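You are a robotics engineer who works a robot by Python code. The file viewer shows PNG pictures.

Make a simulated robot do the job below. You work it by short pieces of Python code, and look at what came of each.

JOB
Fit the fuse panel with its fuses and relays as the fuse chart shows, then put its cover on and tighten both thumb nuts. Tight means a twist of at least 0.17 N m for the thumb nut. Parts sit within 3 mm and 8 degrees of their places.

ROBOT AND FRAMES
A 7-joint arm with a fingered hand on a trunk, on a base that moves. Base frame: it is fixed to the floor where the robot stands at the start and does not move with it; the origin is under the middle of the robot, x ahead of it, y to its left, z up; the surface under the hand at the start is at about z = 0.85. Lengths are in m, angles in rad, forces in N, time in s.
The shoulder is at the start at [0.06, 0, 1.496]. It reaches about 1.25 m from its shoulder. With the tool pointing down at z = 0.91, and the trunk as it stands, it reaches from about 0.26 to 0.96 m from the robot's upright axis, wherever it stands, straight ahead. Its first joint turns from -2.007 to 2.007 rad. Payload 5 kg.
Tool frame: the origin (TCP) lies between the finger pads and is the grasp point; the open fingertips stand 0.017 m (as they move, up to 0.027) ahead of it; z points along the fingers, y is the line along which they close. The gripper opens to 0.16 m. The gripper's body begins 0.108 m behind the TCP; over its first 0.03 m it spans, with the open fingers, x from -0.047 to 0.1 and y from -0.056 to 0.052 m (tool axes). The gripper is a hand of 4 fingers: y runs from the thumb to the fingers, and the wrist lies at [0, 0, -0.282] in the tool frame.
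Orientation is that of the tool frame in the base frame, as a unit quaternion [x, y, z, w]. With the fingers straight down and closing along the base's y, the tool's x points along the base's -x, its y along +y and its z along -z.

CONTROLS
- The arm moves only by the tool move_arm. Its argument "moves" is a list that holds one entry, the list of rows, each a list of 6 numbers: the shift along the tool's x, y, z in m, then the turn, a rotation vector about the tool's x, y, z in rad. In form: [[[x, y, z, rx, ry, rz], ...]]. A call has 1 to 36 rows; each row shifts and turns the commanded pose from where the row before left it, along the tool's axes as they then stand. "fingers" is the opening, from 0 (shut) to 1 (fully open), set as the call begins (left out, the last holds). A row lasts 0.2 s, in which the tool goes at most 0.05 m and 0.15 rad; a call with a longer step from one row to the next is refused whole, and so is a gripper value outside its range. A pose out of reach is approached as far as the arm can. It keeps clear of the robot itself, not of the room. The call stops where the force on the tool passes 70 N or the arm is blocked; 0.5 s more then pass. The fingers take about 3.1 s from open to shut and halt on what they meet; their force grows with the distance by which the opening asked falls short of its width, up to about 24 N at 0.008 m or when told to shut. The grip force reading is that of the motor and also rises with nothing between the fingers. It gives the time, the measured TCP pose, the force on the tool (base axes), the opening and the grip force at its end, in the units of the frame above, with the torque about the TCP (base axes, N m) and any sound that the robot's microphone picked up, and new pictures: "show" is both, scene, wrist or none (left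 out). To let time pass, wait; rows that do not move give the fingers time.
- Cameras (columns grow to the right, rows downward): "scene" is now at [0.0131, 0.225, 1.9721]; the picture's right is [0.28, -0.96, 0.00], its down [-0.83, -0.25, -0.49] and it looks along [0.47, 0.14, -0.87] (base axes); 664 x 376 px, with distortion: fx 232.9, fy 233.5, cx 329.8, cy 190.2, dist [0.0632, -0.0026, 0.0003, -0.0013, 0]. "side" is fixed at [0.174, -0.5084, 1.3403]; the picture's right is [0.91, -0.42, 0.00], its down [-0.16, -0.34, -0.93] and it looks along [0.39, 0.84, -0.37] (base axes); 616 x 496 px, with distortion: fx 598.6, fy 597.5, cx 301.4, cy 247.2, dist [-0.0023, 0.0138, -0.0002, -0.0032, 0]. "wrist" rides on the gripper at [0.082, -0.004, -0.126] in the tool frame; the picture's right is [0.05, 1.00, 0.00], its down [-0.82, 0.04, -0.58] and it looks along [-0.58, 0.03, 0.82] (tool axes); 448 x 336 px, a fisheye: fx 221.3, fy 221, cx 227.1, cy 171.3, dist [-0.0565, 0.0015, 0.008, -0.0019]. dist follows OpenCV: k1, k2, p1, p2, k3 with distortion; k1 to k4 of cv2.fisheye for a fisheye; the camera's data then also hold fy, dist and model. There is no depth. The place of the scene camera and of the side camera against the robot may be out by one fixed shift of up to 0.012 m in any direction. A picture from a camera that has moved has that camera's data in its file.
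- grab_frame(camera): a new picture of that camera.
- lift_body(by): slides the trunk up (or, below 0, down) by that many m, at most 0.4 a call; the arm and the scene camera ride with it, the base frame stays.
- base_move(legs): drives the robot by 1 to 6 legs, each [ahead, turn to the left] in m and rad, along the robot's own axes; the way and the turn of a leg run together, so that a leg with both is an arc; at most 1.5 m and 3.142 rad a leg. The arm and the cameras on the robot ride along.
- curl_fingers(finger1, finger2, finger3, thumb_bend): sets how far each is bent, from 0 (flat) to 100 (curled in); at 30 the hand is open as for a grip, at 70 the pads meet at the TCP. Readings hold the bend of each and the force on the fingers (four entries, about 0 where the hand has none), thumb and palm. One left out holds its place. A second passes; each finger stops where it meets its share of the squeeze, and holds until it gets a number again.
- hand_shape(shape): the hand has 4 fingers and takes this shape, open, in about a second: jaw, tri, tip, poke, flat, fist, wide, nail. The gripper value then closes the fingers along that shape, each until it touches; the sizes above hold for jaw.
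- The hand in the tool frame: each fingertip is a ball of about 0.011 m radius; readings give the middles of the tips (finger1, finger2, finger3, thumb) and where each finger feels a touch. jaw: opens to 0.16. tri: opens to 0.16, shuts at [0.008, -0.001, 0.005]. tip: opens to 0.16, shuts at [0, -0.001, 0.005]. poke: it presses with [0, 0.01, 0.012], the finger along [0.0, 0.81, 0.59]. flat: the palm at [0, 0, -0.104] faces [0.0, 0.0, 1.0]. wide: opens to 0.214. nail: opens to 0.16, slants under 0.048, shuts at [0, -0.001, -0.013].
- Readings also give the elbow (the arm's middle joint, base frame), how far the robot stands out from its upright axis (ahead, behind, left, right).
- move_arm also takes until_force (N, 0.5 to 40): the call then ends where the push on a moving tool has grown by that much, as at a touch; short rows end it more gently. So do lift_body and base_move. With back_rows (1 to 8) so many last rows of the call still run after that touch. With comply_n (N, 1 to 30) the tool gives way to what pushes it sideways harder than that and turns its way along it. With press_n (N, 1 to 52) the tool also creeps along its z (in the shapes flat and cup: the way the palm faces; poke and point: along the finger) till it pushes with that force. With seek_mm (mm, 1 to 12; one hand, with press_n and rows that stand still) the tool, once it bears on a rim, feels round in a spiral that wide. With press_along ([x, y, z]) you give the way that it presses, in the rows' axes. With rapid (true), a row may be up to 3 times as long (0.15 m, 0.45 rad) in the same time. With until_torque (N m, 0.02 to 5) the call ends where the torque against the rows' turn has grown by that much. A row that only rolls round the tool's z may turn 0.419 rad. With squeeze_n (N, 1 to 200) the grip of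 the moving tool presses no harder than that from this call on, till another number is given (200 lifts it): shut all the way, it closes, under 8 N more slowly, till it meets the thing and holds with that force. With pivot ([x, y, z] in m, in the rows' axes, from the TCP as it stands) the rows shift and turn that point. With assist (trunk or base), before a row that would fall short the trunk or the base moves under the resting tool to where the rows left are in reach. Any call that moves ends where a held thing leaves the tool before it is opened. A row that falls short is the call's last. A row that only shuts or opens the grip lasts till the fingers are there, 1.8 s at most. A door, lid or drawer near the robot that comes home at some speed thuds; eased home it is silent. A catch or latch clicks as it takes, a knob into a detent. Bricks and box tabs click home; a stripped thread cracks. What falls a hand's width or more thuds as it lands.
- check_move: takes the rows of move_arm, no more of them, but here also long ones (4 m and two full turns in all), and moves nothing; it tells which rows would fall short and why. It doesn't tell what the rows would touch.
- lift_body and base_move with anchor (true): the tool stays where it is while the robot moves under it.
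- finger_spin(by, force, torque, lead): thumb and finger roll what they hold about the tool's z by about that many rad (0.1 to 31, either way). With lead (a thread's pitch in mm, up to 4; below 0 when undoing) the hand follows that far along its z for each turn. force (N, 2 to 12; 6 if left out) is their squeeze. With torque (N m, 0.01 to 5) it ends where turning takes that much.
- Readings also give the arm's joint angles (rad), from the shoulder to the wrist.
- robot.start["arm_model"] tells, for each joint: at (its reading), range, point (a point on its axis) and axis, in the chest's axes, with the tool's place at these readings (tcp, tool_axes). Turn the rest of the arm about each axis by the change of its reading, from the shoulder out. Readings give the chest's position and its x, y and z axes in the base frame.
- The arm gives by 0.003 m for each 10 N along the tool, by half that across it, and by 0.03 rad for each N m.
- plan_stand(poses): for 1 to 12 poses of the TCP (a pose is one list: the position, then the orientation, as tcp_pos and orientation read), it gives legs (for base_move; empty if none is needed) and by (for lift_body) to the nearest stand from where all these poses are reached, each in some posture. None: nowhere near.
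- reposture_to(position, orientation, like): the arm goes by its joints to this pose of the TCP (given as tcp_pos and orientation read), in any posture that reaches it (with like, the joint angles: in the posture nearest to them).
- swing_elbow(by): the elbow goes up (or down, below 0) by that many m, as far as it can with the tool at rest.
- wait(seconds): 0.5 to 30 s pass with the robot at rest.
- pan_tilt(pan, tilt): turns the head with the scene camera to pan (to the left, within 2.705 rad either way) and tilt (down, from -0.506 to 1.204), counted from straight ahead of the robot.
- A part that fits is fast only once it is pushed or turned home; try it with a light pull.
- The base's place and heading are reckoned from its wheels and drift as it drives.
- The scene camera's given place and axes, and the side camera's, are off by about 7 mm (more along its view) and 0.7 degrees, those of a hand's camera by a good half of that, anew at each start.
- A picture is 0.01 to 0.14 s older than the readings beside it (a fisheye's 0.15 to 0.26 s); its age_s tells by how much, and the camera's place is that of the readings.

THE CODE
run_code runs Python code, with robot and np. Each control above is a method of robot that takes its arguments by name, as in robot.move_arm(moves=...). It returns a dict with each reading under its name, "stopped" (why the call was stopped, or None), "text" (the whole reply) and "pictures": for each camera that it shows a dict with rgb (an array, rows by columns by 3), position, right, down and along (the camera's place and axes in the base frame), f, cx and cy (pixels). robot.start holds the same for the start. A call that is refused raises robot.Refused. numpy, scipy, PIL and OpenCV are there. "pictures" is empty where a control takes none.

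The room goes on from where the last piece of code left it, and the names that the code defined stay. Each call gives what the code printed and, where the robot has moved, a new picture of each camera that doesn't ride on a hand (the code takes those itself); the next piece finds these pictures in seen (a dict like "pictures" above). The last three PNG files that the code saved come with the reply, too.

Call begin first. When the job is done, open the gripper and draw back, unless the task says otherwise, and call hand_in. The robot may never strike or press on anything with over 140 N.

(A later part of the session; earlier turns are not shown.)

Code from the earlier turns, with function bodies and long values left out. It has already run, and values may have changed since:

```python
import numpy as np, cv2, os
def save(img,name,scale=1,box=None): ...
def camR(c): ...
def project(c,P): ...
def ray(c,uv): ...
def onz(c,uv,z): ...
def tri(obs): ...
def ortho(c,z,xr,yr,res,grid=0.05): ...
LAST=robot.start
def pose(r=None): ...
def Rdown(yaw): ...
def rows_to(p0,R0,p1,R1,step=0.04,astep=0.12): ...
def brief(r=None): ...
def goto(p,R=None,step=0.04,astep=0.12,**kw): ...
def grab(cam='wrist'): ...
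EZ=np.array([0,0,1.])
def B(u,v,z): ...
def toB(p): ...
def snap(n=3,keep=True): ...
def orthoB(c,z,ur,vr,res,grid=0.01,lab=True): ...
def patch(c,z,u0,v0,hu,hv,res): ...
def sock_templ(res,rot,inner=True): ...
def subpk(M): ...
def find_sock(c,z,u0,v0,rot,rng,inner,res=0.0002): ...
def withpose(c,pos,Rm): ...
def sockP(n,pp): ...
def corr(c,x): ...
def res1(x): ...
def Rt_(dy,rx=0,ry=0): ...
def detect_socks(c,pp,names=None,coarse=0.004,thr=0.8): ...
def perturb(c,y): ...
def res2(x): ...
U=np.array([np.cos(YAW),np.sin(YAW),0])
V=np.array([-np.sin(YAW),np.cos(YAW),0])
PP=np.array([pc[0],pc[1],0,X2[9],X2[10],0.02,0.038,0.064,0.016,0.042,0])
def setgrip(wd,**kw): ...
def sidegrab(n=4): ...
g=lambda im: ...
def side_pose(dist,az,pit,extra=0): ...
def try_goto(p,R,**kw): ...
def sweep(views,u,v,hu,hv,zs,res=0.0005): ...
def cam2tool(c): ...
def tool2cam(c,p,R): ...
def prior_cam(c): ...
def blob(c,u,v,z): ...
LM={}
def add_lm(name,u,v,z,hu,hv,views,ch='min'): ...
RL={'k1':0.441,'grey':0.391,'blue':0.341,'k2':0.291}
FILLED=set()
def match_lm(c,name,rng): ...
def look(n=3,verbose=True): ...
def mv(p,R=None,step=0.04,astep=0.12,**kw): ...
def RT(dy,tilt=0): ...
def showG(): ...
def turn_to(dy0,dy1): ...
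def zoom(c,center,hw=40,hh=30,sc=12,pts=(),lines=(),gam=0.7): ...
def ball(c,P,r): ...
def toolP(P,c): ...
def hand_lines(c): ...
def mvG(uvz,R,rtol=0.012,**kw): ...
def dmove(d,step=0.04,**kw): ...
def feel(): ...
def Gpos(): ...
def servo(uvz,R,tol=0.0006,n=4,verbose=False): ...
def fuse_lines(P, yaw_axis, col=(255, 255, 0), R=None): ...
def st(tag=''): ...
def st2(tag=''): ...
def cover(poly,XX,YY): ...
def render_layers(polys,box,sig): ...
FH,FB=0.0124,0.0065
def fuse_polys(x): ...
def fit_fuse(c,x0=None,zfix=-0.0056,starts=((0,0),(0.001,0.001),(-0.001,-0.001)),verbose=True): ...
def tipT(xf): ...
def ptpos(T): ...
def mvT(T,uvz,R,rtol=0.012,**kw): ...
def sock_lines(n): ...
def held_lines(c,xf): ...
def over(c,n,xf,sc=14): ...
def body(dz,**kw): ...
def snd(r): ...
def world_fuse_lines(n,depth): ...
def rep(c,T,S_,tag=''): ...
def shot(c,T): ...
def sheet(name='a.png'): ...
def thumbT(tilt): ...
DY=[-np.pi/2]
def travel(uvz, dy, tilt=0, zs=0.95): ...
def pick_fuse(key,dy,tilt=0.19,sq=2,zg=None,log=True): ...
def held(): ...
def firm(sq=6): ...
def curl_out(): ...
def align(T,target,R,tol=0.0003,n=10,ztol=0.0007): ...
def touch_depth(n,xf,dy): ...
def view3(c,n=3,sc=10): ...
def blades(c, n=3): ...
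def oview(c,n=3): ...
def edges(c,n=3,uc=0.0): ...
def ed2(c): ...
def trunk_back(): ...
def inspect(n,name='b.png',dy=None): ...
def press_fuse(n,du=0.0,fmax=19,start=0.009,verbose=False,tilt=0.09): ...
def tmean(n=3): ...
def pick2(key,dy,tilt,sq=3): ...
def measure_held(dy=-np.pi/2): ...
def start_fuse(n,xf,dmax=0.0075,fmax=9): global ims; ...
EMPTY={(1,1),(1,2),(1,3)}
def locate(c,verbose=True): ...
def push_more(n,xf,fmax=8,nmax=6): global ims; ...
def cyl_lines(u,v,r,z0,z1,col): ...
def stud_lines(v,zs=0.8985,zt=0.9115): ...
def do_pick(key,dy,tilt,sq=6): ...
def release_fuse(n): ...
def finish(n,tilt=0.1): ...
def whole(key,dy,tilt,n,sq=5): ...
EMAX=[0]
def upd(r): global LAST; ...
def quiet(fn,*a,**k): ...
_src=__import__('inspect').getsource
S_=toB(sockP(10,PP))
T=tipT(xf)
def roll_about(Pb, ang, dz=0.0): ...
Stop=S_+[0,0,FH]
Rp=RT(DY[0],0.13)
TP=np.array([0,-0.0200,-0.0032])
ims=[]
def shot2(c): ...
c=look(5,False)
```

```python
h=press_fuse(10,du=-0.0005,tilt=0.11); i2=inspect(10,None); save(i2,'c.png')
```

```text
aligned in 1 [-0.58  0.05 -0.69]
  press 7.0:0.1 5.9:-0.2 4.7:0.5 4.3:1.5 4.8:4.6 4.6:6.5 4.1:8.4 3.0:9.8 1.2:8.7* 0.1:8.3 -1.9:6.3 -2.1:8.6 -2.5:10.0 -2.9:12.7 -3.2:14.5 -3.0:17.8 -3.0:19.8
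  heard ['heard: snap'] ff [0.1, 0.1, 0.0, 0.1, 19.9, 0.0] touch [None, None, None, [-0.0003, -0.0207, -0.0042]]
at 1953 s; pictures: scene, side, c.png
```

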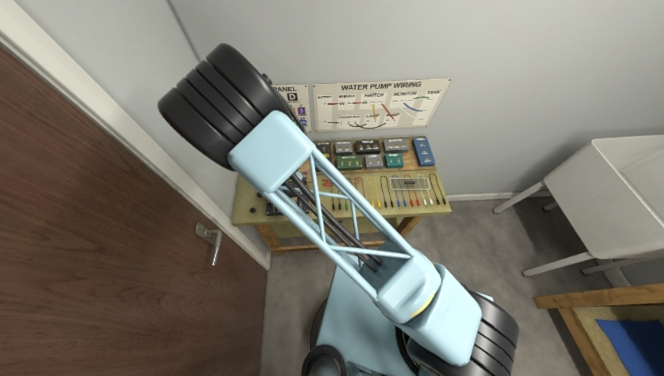

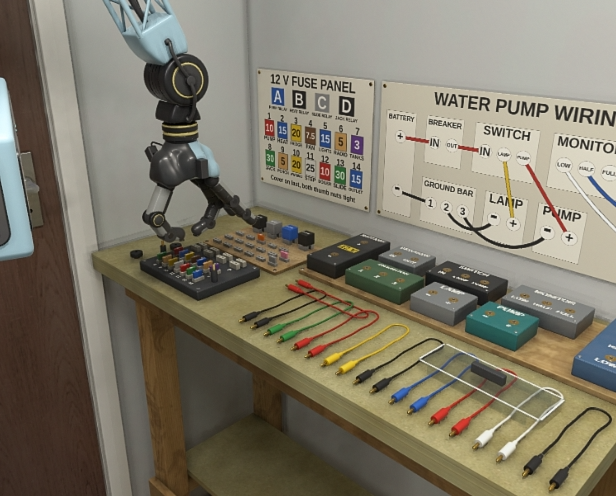

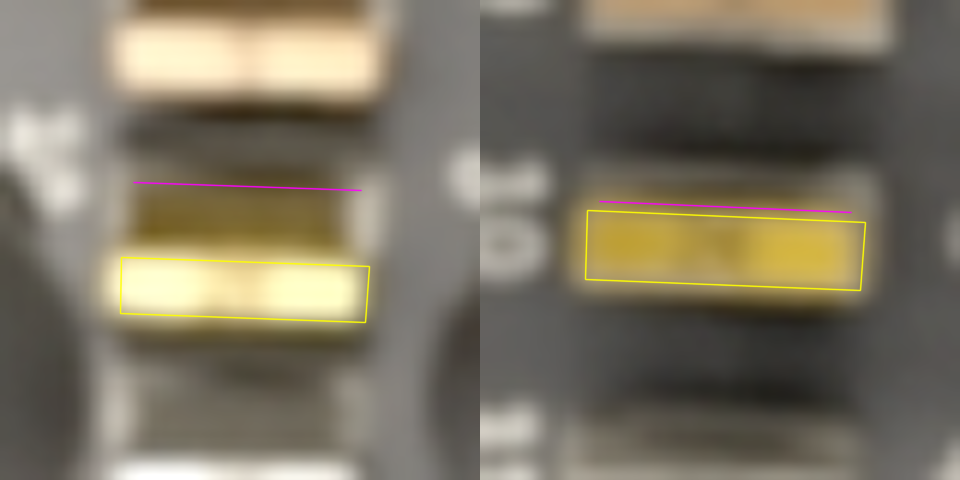

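```python
for f in [orthoB,patch,sockP,locate,add_lm,inspect,hand_lines,cyl_lines,sweep,snap,fuse_polys,cover,toolP,sheet]:
    try: print(_src(f))
    except Exception as e: print(f,e)
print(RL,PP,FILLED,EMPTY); print({k:(toB(v['P']).round(4) if 'P' in v else v.keys(),v.get('on')) for k,v in LM.items()})
travel((0.60,0.30,0.945),-np.pi/2); c=look(5,True)
save(g(orthoB(c,0.891,(0.52,0.69),(0.25,0.47),0.0002,0)),'a.png',1); save(c['rgb'],'b.png',2.5)
```

```text
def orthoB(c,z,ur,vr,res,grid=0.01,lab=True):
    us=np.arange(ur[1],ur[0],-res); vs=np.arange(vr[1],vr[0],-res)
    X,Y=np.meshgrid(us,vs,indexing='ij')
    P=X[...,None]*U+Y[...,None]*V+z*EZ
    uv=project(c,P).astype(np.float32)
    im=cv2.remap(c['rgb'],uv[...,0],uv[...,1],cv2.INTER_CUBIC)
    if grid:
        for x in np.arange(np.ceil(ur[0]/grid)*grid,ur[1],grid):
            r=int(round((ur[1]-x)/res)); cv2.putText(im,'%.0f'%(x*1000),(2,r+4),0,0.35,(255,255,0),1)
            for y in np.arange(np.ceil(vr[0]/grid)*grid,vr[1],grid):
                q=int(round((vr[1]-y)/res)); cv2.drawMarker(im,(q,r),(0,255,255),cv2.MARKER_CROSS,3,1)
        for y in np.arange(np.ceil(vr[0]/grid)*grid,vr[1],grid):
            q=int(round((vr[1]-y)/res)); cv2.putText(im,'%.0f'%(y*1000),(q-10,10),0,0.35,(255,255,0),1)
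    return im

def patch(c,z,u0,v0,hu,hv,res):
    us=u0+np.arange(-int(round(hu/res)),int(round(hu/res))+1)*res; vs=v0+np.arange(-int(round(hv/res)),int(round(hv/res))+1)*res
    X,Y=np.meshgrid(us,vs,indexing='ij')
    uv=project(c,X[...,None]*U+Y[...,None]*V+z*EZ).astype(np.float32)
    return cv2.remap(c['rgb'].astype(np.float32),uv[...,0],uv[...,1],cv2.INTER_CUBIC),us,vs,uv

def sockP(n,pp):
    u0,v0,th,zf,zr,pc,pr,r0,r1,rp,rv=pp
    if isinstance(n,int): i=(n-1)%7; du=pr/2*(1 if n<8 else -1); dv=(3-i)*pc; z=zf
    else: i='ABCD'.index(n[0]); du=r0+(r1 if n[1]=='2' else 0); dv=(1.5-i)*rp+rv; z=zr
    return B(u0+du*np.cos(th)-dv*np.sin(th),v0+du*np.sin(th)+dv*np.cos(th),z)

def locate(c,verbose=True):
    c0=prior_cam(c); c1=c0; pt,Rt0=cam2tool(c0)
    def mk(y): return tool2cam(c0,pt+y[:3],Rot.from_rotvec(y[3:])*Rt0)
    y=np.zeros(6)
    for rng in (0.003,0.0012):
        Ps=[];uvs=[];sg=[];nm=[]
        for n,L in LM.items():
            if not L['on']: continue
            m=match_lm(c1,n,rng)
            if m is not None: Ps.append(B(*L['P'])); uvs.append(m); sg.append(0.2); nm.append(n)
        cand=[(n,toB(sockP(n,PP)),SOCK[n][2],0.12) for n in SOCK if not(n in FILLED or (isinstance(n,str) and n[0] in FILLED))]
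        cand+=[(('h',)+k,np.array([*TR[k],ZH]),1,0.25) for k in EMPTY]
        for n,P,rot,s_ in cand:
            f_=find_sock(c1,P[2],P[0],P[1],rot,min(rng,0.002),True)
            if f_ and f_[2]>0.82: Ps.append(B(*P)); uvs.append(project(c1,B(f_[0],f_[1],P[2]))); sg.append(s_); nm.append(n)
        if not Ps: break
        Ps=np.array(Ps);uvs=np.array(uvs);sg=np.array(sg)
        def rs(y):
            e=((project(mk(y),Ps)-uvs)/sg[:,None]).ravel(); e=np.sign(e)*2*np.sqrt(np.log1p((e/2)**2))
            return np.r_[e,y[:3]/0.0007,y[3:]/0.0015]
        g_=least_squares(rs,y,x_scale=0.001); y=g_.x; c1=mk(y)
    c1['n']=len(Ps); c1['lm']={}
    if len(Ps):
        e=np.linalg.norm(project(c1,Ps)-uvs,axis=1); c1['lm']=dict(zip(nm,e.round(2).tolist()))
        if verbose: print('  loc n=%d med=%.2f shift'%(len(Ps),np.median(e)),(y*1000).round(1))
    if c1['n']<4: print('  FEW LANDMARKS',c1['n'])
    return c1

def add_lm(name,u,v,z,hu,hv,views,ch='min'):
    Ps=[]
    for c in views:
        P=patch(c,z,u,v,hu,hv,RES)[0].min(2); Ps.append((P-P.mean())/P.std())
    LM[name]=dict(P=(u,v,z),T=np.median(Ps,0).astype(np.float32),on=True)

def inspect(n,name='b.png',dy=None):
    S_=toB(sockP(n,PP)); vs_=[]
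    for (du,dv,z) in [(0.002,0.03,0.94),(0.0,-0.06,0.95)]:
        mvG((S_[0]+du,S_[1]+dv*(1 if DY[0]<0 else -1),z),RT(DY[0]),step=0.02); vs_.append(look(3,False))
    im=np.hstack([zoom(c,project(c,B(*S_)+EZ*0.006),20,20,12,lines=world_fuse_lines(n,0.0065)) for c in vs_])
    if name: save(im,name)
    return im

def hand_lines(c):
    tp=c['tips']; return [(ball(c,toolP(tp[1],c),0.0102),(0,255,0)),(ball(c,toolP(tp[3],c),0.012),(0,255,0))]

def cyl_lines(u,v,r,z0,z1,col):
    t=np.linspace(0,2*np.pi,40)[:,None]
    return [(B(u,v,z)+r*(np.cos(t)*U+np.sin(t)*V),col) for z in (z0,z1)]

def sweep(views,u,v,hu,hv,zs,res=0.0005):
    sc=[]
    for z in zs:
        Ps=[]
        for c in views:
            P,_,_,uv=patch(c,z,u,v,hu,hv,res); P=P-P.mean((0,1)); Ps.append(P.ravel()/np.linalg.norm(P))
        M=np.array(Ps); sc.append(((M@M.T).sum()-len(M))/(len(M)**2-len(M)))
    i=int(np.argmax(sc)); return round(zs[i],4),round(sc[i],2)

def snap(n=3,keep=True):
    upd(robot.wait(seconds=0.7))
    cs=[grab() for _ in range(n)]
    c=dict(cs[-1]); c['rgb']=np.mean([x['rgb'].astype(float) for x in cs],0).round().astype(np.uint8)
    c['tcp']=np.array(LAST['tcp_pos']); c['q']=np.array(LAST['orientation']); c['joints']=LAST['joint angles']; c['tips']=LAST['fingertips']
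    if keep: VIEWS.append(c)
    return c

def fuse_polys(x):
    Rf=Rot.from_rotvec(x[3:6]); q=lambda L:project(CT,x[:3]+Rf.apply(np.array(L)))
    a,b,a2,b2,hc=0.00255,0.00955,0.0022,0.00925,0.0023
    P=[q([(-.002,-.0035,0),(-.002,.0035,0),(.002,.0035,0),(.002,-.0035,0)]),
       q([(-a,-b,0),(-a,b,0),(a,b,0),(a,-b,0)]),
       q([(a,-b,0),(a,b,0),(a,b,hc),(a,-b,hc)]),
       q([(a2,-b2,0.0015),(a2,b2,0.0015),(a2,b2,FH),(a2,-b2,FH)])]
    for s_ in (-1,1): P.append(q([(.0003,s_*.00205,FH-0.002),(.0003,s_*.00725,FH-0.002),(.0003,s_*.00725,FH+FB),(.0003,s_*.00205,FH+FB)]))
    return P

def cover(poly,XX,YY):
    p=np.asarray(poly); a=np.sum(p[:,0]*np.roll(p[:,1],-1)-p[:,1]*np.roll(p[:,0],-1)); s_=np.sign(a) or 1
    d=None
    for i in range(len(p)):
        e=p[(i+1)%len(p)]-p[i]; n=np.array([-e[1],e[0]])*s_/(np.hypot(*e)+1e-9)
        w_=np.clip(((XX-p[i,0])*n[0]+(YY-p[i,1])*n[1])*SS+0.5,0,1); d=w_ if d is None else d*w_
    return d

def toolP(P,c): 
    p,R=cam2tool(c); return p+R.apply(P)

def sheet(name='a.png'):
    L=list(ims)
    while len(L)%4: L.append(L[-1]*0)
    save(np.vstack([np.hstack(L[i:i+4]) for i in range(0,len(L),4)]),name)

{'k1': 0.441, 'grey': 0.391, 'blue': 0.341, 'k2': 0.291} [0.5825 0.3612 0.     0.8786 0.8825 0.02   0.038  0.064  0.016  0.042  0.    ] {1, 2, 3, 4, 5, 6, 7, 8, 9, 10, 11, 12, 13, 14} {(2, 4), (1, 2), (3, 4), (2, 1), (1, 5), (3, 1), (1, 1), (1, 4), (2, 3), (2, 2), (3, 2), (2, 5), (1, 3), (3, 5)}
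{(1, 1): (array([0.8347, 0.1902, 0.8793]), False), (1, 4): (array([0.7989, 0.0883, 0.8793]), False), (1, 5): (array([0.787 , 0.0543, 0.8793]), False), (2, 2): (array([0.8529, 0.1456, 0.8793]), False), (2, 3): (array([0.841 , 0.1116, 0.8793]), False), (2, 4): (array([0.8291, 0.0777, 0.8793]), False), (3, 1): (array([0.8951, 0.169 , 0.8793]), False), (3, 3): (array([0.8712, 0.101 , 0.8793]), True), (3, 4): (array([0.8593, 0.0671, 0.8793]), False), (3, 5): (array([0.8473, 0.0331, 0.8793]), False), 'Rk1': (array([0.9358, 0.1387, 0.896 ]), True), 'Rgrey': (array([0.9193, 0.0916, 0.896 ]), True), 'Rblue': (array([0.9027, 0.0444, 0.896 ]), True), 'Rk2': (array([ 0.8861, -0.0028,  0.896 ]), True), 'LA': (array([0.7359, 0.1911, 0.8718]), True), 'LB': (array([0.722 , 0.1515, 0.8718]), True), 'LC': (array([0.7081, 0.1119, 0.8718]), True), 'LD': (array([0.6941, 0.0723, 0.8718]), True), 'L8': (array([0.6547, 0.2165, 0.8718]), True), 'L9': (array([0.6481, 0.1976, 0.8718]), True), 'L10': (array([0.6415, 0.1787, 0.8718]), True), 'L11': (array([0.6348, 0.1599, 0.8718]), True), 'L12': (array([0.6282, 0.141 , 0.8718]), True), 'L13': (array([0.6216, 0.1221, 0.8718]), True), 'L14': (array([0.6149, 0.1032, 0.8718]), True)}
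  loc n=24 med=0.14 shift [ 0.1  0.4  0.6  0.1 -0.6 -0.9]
at 1955 s; pictures: scene, side, a.png, b.png
```

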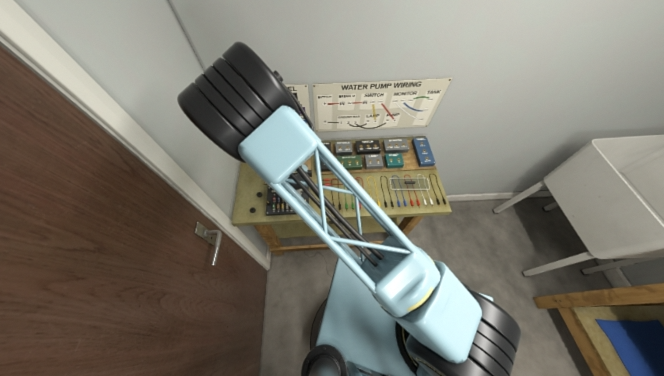

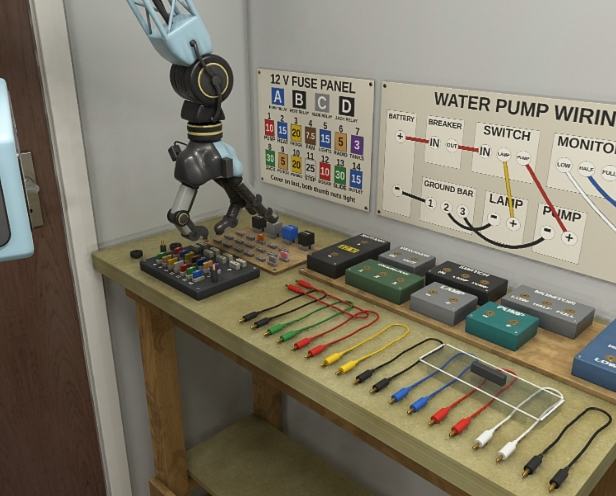

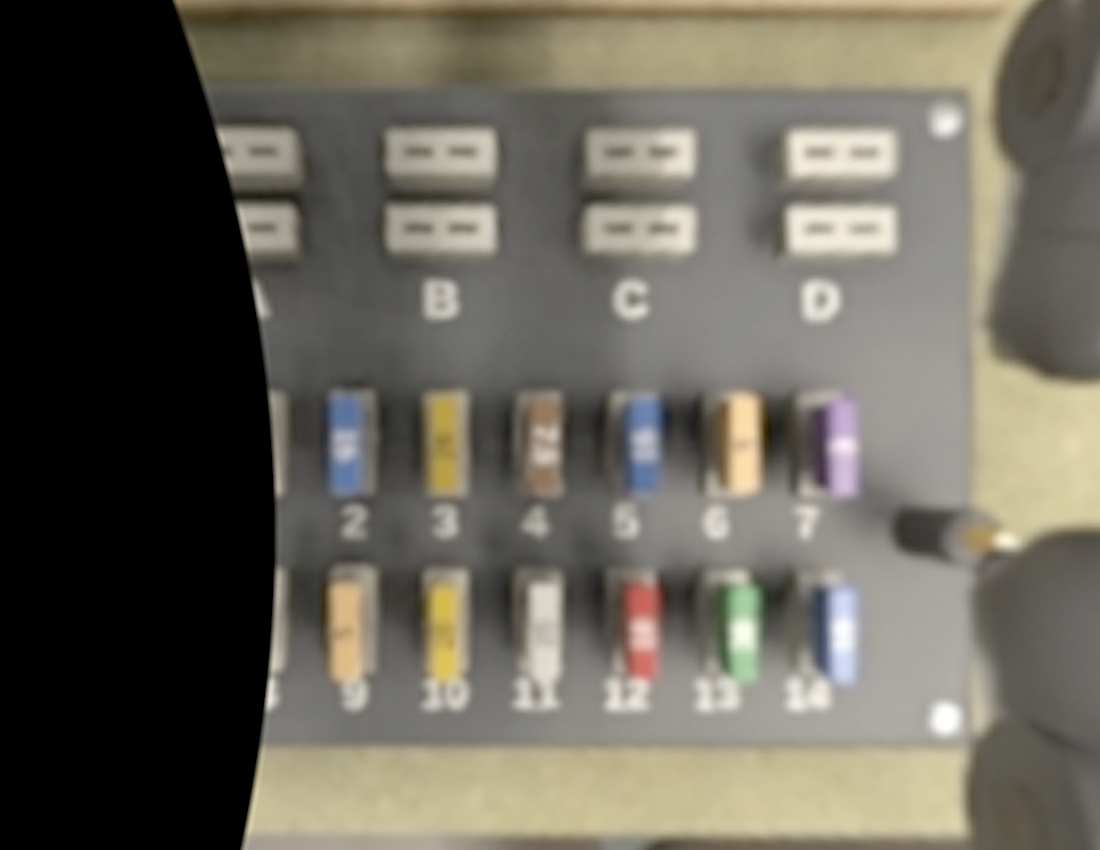

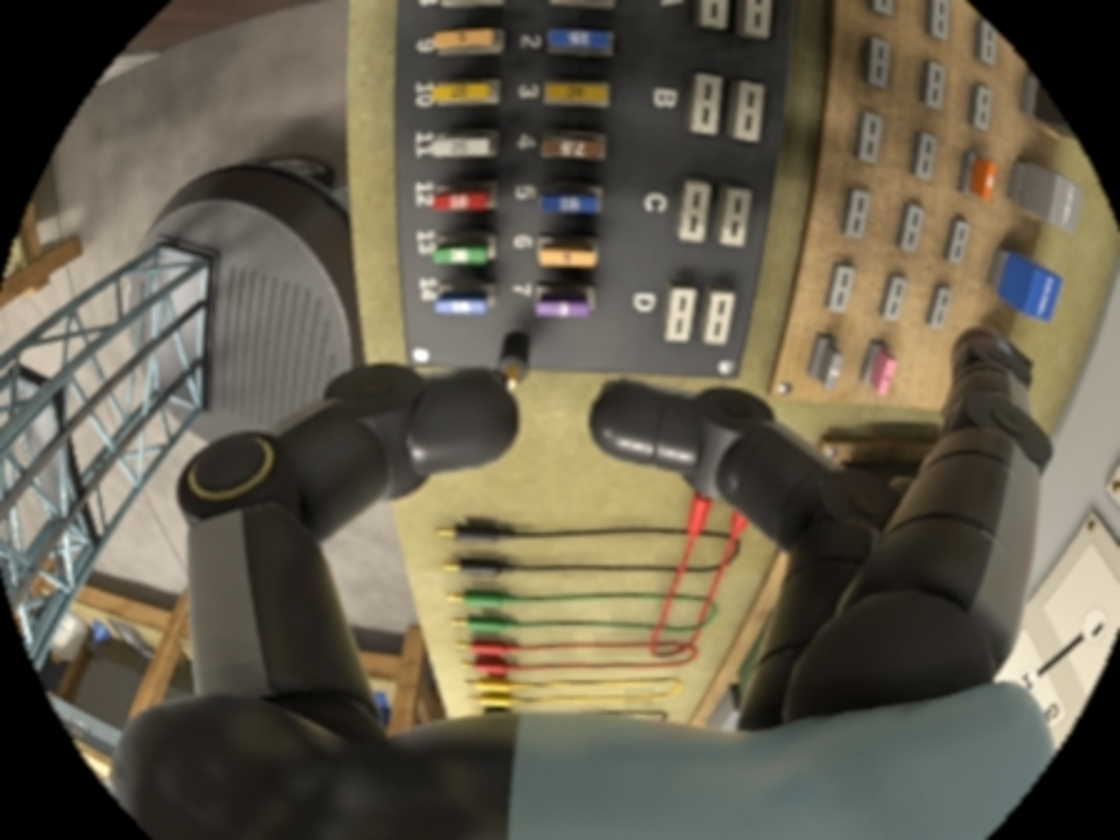

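```python
upd(robot.hand_shape(shape='tip')); setgrip(0.045,squeeze_n=12); st2('tip'); print(LAST['fingertips'])
RV=[]
for (u,v) in [(0.79,0.24),(0.79,0.31),(0.79,0.38)]:
    travel((u,v,0.95),-np.pi/2); RV.append(look(4,True))
save(np.hstack([g(orthoB(c,0.896,(0.80,0.87),(v0-0.06,v0+0.06),0.0003,0.01)) for c,v0 in zip(RV,(0.30,0.37,0.42))]),'a.png',1.2)
save(g(orthoB(RV[1],0.853,(0.80,1.05),(0.25,0.5),0.0004,0.02)),'b.png',1.2)
save(RV[1]['rgb'],'c.png',2.5); print(EMAX)
```

```text
tip [599.2 300.  950.7] w 0.0454 g 0.1 mF [-0.14, 0.0, 0.07] [2.0, 59.0, 2.0, 59.0] [0.1, 0.0, 0.1, 0.0, 0.1, 0.1] tips [-0.0005, 0.0328, 0.0054] [-0.0001, -0.0352, 0.0037] touch None
[[0.0297, 0.1233, -0.0145], [-0.0005, 0.0328, 0.0054], [-0.03, 0.1237, -0.0149], [-0.0001, -0.0352, 0.0037]]
  loc n=10 med=0.14 shift [-0.2 -0.3  0.  -0.4  0.7 -0.6]
  loc n=19 med=0.16 shift [ 0.9  0.1  0.5  1.5 -0.1 -0.8]
  loc n=22 med=0.11 shift [ 0.3 -0.2  0.2 -0.1 -0.8  0.6]
[np.float64(0.37839901662004455)]
at 1965 s; pictures: scene, side, a.png, b.png, c.png
```

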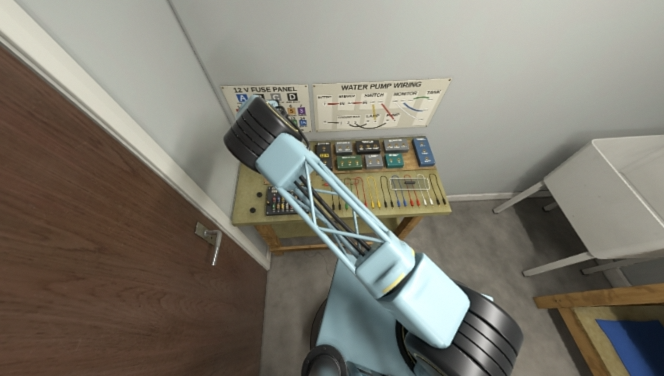

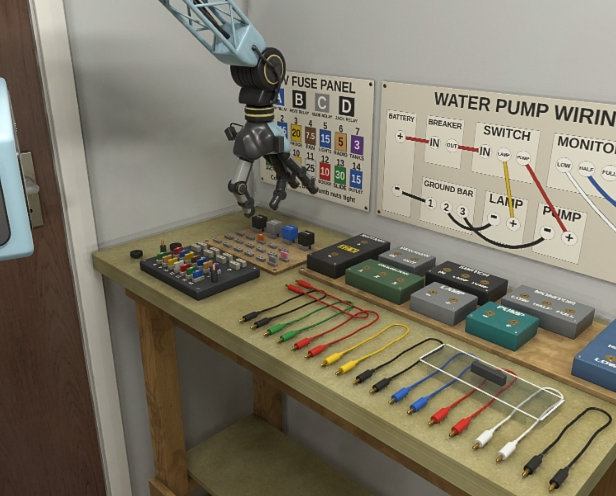

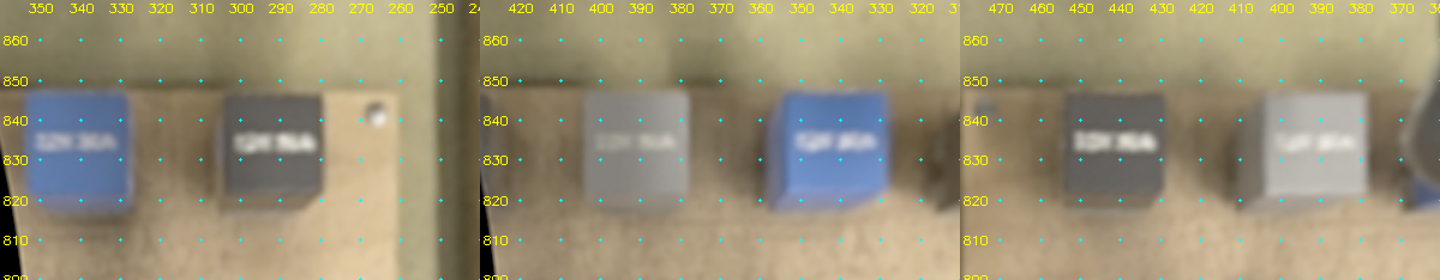

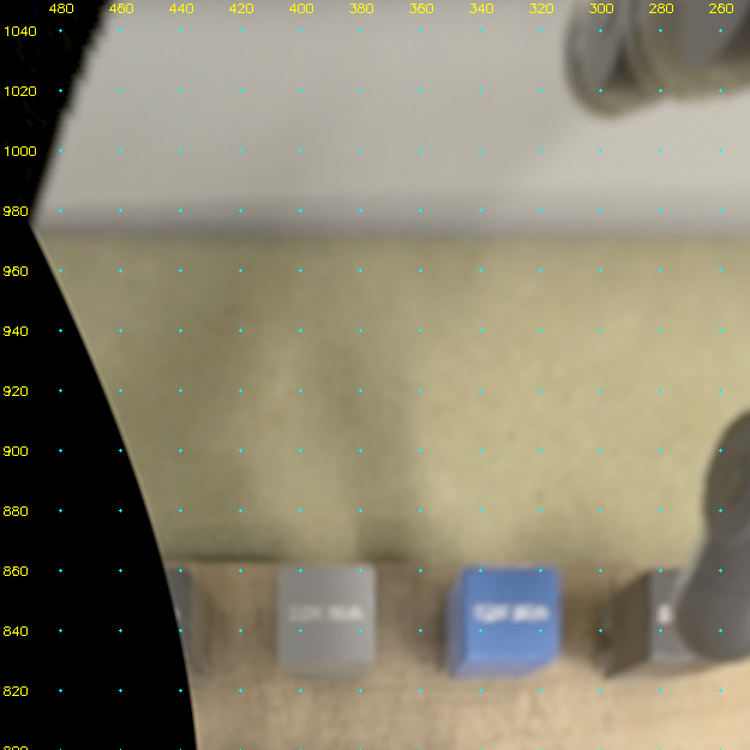

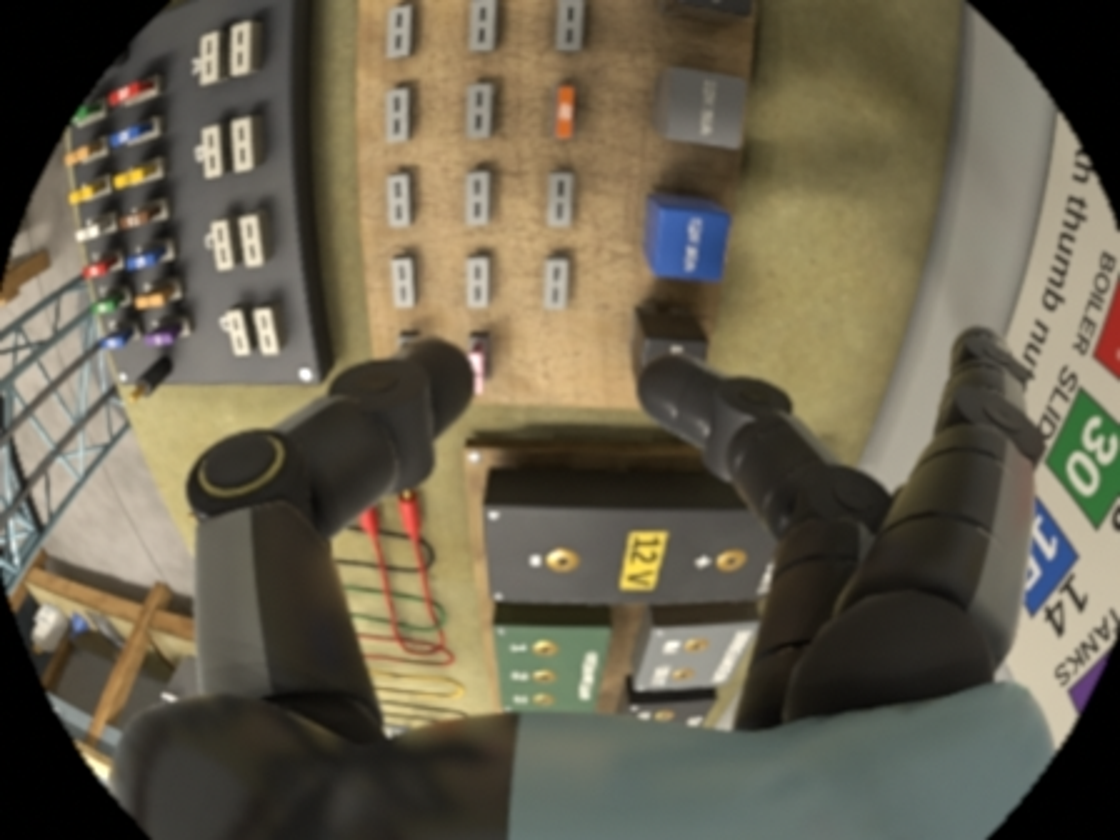

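```python
def vpatch(c,u,v0,z0,hv,hz,res=0.001):
    vs=v0+np.arange(-hv,hv,res); zs=z0+np.arange(hz,-hz,-res); Z,Y=np.meshgrid(zs,vs[::-1],indexing='ij')
    uv=project(c,u*U+Y[...,None]*V+Z[...,None]*EZ).astype(np.float32)
    return cv2.remap(c['rgb'].astype(np.float32),uv[...,0],uv[...,1],cv2.INTER_CUBIC)
sc=[]
for u in np.arange(0.96,1.0,0.002):
    a=vpatch(RV[1],u,0.42,0.965,0.03,0.03); b=vpatch(RV[2],u,0.42,0.965,0.03,0.03)
    a-=a.mean((0,1)); b-=b.mean((0,1)); sc.append((round(u,3),round(float((a*b).sum()/np.sqrt((a*a).sum()*(b*b).sum())),2)))
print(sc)
save(np.vstack([vpatch(c,0.98,0.38,0.965,0.15,0.06).clip(0,255).astype(np.uint8) for c in RV]),'a.png',3)
print(LAST['joint angles'],toB(np.array(LAST['elbow'])))
print(_src(rows_to)); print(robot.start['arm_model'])
```

```text
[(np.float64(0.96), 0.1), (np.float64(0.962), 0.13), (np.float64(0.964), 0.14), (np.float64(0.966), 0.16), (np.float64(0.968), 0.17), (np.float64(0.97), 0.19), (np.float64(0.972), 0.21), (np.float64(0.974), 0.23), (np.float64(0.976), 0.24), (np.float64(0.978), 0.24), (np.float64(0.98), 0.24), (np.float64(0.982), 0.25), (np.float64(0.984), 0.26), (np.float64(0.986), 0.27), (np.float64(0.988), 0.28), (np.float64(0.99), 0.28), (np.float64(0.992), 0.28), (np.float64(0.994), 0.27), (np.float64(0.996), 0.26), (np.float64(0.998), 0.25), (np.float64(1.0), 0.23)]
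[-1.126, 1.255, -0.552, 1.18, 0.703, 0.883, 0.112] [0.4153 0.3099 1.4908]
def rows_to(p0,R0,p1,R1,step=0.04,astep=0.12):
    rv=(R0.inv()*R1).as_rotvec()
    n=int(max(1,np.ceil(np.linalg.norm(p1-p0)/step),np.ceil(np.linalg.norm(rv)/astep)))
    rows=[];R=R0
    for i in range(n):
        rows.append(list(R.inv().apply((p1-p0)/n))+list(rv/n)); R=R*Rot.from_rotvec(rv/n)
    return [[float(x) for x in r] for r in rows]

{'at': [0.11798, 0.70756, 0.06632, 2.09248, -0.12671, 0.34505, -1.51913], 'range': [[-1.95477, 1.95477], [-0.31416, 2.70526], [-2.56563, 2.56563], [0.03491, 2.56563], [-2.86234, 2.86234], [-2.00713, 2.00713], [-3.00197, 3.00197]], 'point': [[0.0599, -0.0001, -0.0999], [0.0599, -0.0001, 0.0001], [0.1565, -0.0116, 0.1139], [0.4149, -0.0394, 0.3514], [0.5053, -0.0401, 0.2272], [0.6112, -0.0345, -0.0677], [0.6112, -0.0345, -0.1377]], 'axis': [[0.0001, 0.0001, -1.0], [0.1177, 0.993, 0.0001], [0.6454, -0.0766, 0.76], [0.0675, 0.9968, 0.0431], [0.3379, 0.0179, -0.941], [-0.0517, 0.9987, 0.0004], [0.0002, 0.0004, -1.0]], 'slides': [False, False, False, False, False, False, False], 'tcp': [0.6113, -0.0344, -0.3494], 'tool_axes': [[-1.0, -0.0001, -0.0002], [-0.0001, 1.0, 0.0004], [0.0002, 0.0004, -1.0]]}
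at 1965 s; pictures: a.png
```

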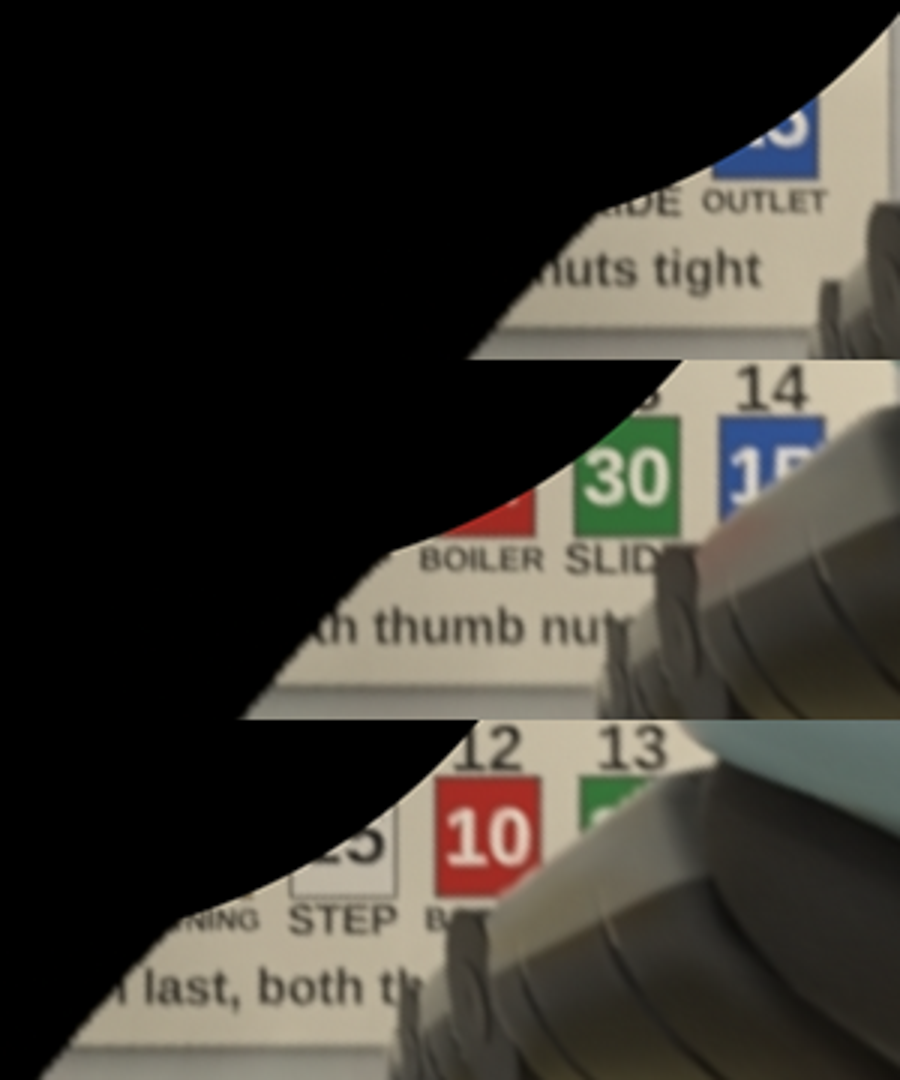

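```python
RU=0.8343; RZ=0.896
def relay_down(name):
    v=RL[name]+0.0003; R=RT(-np.pi/2)
    if abs(LAST['gripper_width']-0.042)>0.002 or LAST['shape']!='tip':
        assert Gpos()[0]<0.8
        if LAST['shape']!='tip': upd(robot.hand_shape(shape='tip'))
        setgrip(0.042,squeeze_n=12)
    upd(robot.curl_fingers(finger1=18,finger3=18)); upd(robot.wait(seconds=0.5)); print(LAST['fingertips'],LAST['bend'])
    tp=np.array(LAST['fingertips']); TC=np.array([0,(tp[1][1]-0.0102+tp[3][1]+0.012)/2,0.0045]); print('TC',TC)
    travel((RU,v,0.945),-np.pi/2); look(1,False)
    mvT(TC,(RU,v,RZ+0.018),R,step=0.015); look(1,False)
    c=align(TC,np.array([RU,v,RZ+0.012]),R,tol=0.0006,n=3)
    mvT(TC,(RU,v,RZ-0.002),R,step=0.005); look(1,False); assert max(LAST['finger forces'])<0.6
    c=align(TC,np.array([RU,v,RZ-0.0105]),R,tol=0.0005,n=4); st2('down')
    return c,TC
def box_lines(P,R=None,a=0.0128,H=0.0258,col=(255,255,0)):
    # P top centre (world), R columns: axes (x,y horizontal, z down)
    A=np.c_[V,U,-EZ] if R is None else R.as_matrix()
    q=lambda x,y,z:P+A@np.array([x,y,z])
    return [([q(-a,-a,0),q(-a,a,0),q(a,a,0),q(a,-a,0),q(-a,-a,0)],col),([q(a,-a,0),q(a,-a,H),q(a,a,H),q(a,a,0)],col)]
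c,TC=relay_down('k2'); c=look(4,True)
save(zoom(c,project(c,B(RU,0.2913,0.885)),70,50,8,lines=box_lines(B(RU,0.2913,RZ))),'a.png',1)
```

```text
[[0.0301, 0.1057, -0.0005], [-0.0004, 0.0325, 0.0059], [-0.0307, 0.1059, -0.0008], [0.0, -0.0347, 0.0039]] [18.0, 59.0, 18.0, 59.0]
TC [ 0.     -0.0002  0.0045]
  aligned in 2 [-0.02 -0.01  0.05]
  aligned in 1 [-0.    0.45  0.  ]
down [834.8 291.4 894. ] w 0.1282 g 0.0 mF [-0.19, -0.15, -0.1] [18.0, 59.0, 18.0, 59.0] [0.1, 0.0, 0.1, 0.1, 0.1, 0.1] tips [-0.0004, 0.0325, 0.0059] [0.0, -0.0347, 0.0039] touch None
  loc n=13 med=0.16 shift [-0.1 -0.3  0.  -0.5  0.2 -0.4]
at 1980 s; pictures: scene, side, a.png
```

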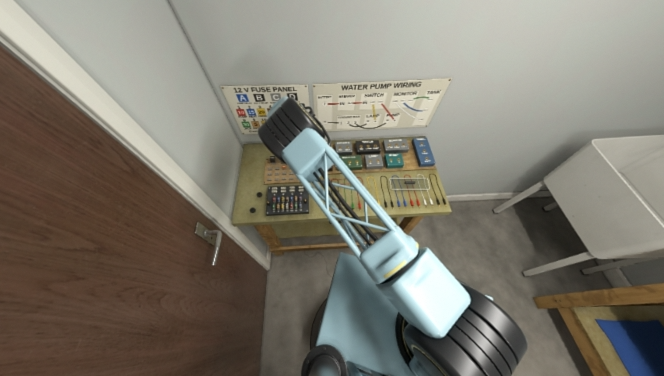

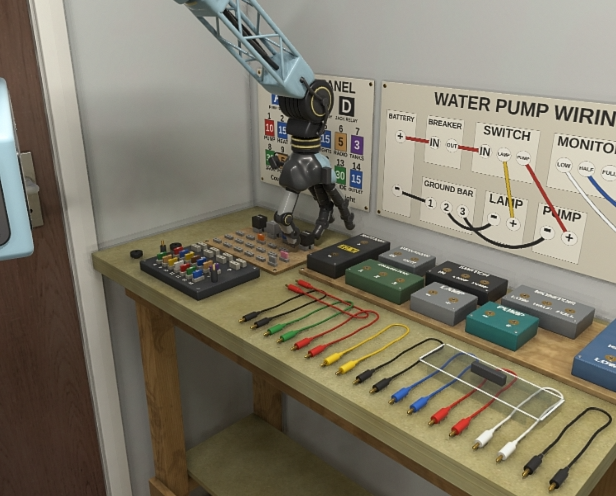

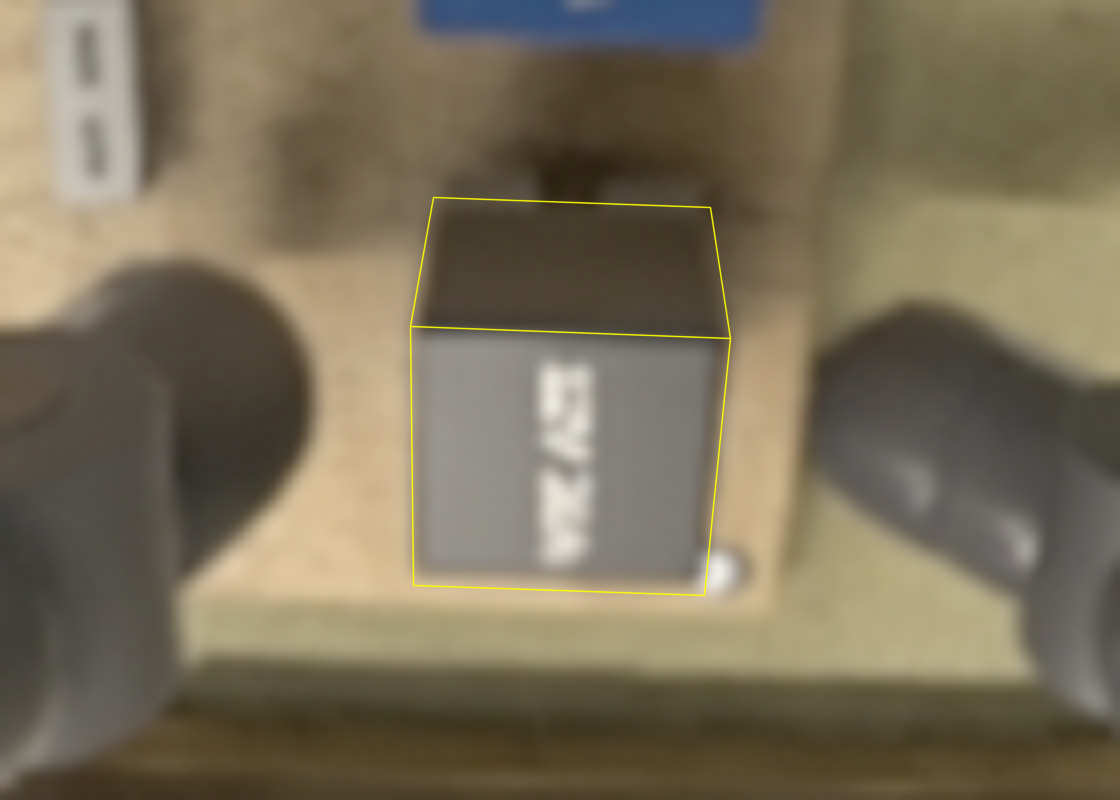

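```python
c_open=c
upd(robot.curl_fingers(finger2=72,thumb_bend=72)); upd(robot.wait(seconds=1.0)); c_grip=look(5,True); st2('closed'); print(LAST['fingertips'])
print(tmean(3))
save(zoom(c_grip,project(c_grip,B(RU,0.2913,0.885)),70,50,8,lines=box_lines(B(RU,0.2913,RZ),a=0.0125)),'a.png',1)
```

```text
loc n=12 med=0.14 shift [-0.4 -1.1 -0.4 -0.1 -0.9 -0.9]
closed [833.6 291.4 894.9] w 0.115 g 6.3 mF [-3.89, -1.64, 2.01] [18.0, 63.0, 18.0, 67.0] [0.0, 4.5, 0.1, 0.1, 8.5, 0.0] tips [-0.0004, 0.0243, 0.0077] [0.0002, -0.0197, 0.0048] touch [None, [0.0006, 0.0162, 0.0071], None, [0.0003, -0.0102, 0.0066]]
[[0.0301, 0.1057, -0.0005], [-0.0004, 0.0243, 0.0077], [-0.0307, 0.1059, -0.0008], [0.0002, -0.0197, 0.0048]]
[[ 0.0005  0.0165  0.0071]
 [-0.0002 -0.01    0.006 ]]
at 1984 s; pictures: scene, side, a.png
```

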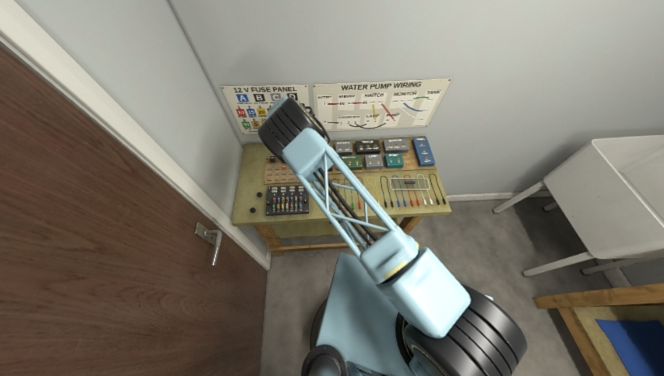

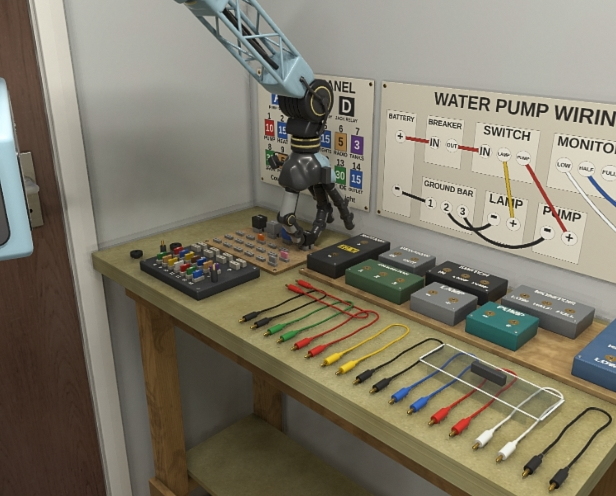

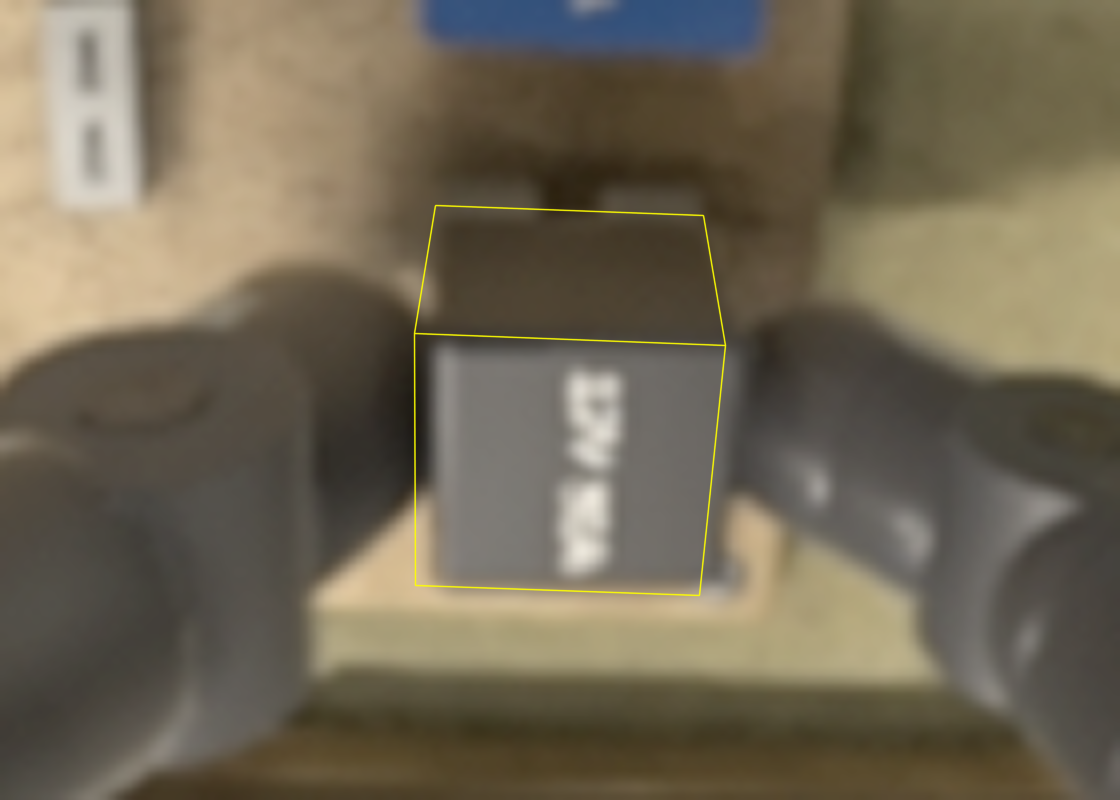

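```python
LM['Rk2']['on']=False
def Fb(): return toB(np.array(LAST['mean force']))
for k in range(8):
    F=Fb()
    if abs(F[0])<0.7: break
    dmove((np.clip(F[0]*0.0003,-0.0008,0.0008),0,0),step=0.001); c=look(1,False); st2('trim'); print(Fb().round(1))
c_grip=look(5,True)
save(zoom(c_grip,project(c_grip,B(RU,0.2913,0.885)),70,50,8,lines=box_lines(B(RU,0.2913,RZ),a=0.0125)),'a.png',1)
```

```text
trim [833.2 291.6 894.7] w 0.1149 g 6.7 mF [-2.69, -1.64, 2.26] [18.0, 63.0, 18.0, 67.0] [0.0, 5.1, 0.1, 0.0, 7.7, 0.1] tips [-0.0004, 0.0243, 0.0077] [0.0002, -0.0197, 0.0048] touch [None, [-0.0001, 0.0156, 0.0072], None, [0.0, -0.0109, 0.0058]]
[-3.1 -0.7  2.3]
trim [833.  291.2 894.8] w 0.1149 g 6.2 mF [-1.41, 0.23, 1.12] [18.0, 63.0, 18.0, 67.0] [0.1, 5.3, 0.0, 0.0, 6.8, 0.1] tips [-0.0004, 0.0243, 0.0077] [0.0002, -0.0197, 0.0048] touch [None, [-0.0005, 0.0153, 0.007], None, [0.0, -0.0105, 0.0056]]
[-1.3  0.7  1.1]
trim [832.4 291.2 894.9] w 0.1141 g 6.3 mF [-0.44, 0.11, 1.02] [18.0, 62.0, 18.0, 68.0] [0.0, 6.1, 0.1, 0.0, 6.0, 0.0] tips [0.0005, 0.0249, 0.008] [0.0002, -0.0197, 0.0048] touch [None, [-0.0008, 0.0165, 0.007], None, [0.0001, -0.0091, 0.0054]]
[-0.4  0.2  1. ]
  loc n=12 med=0.14 shift [ 0.2 -0.6 -0.2 -0.6 -0.5 -0.3]
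at 1988 s; pictures: scene, side, a.png
```

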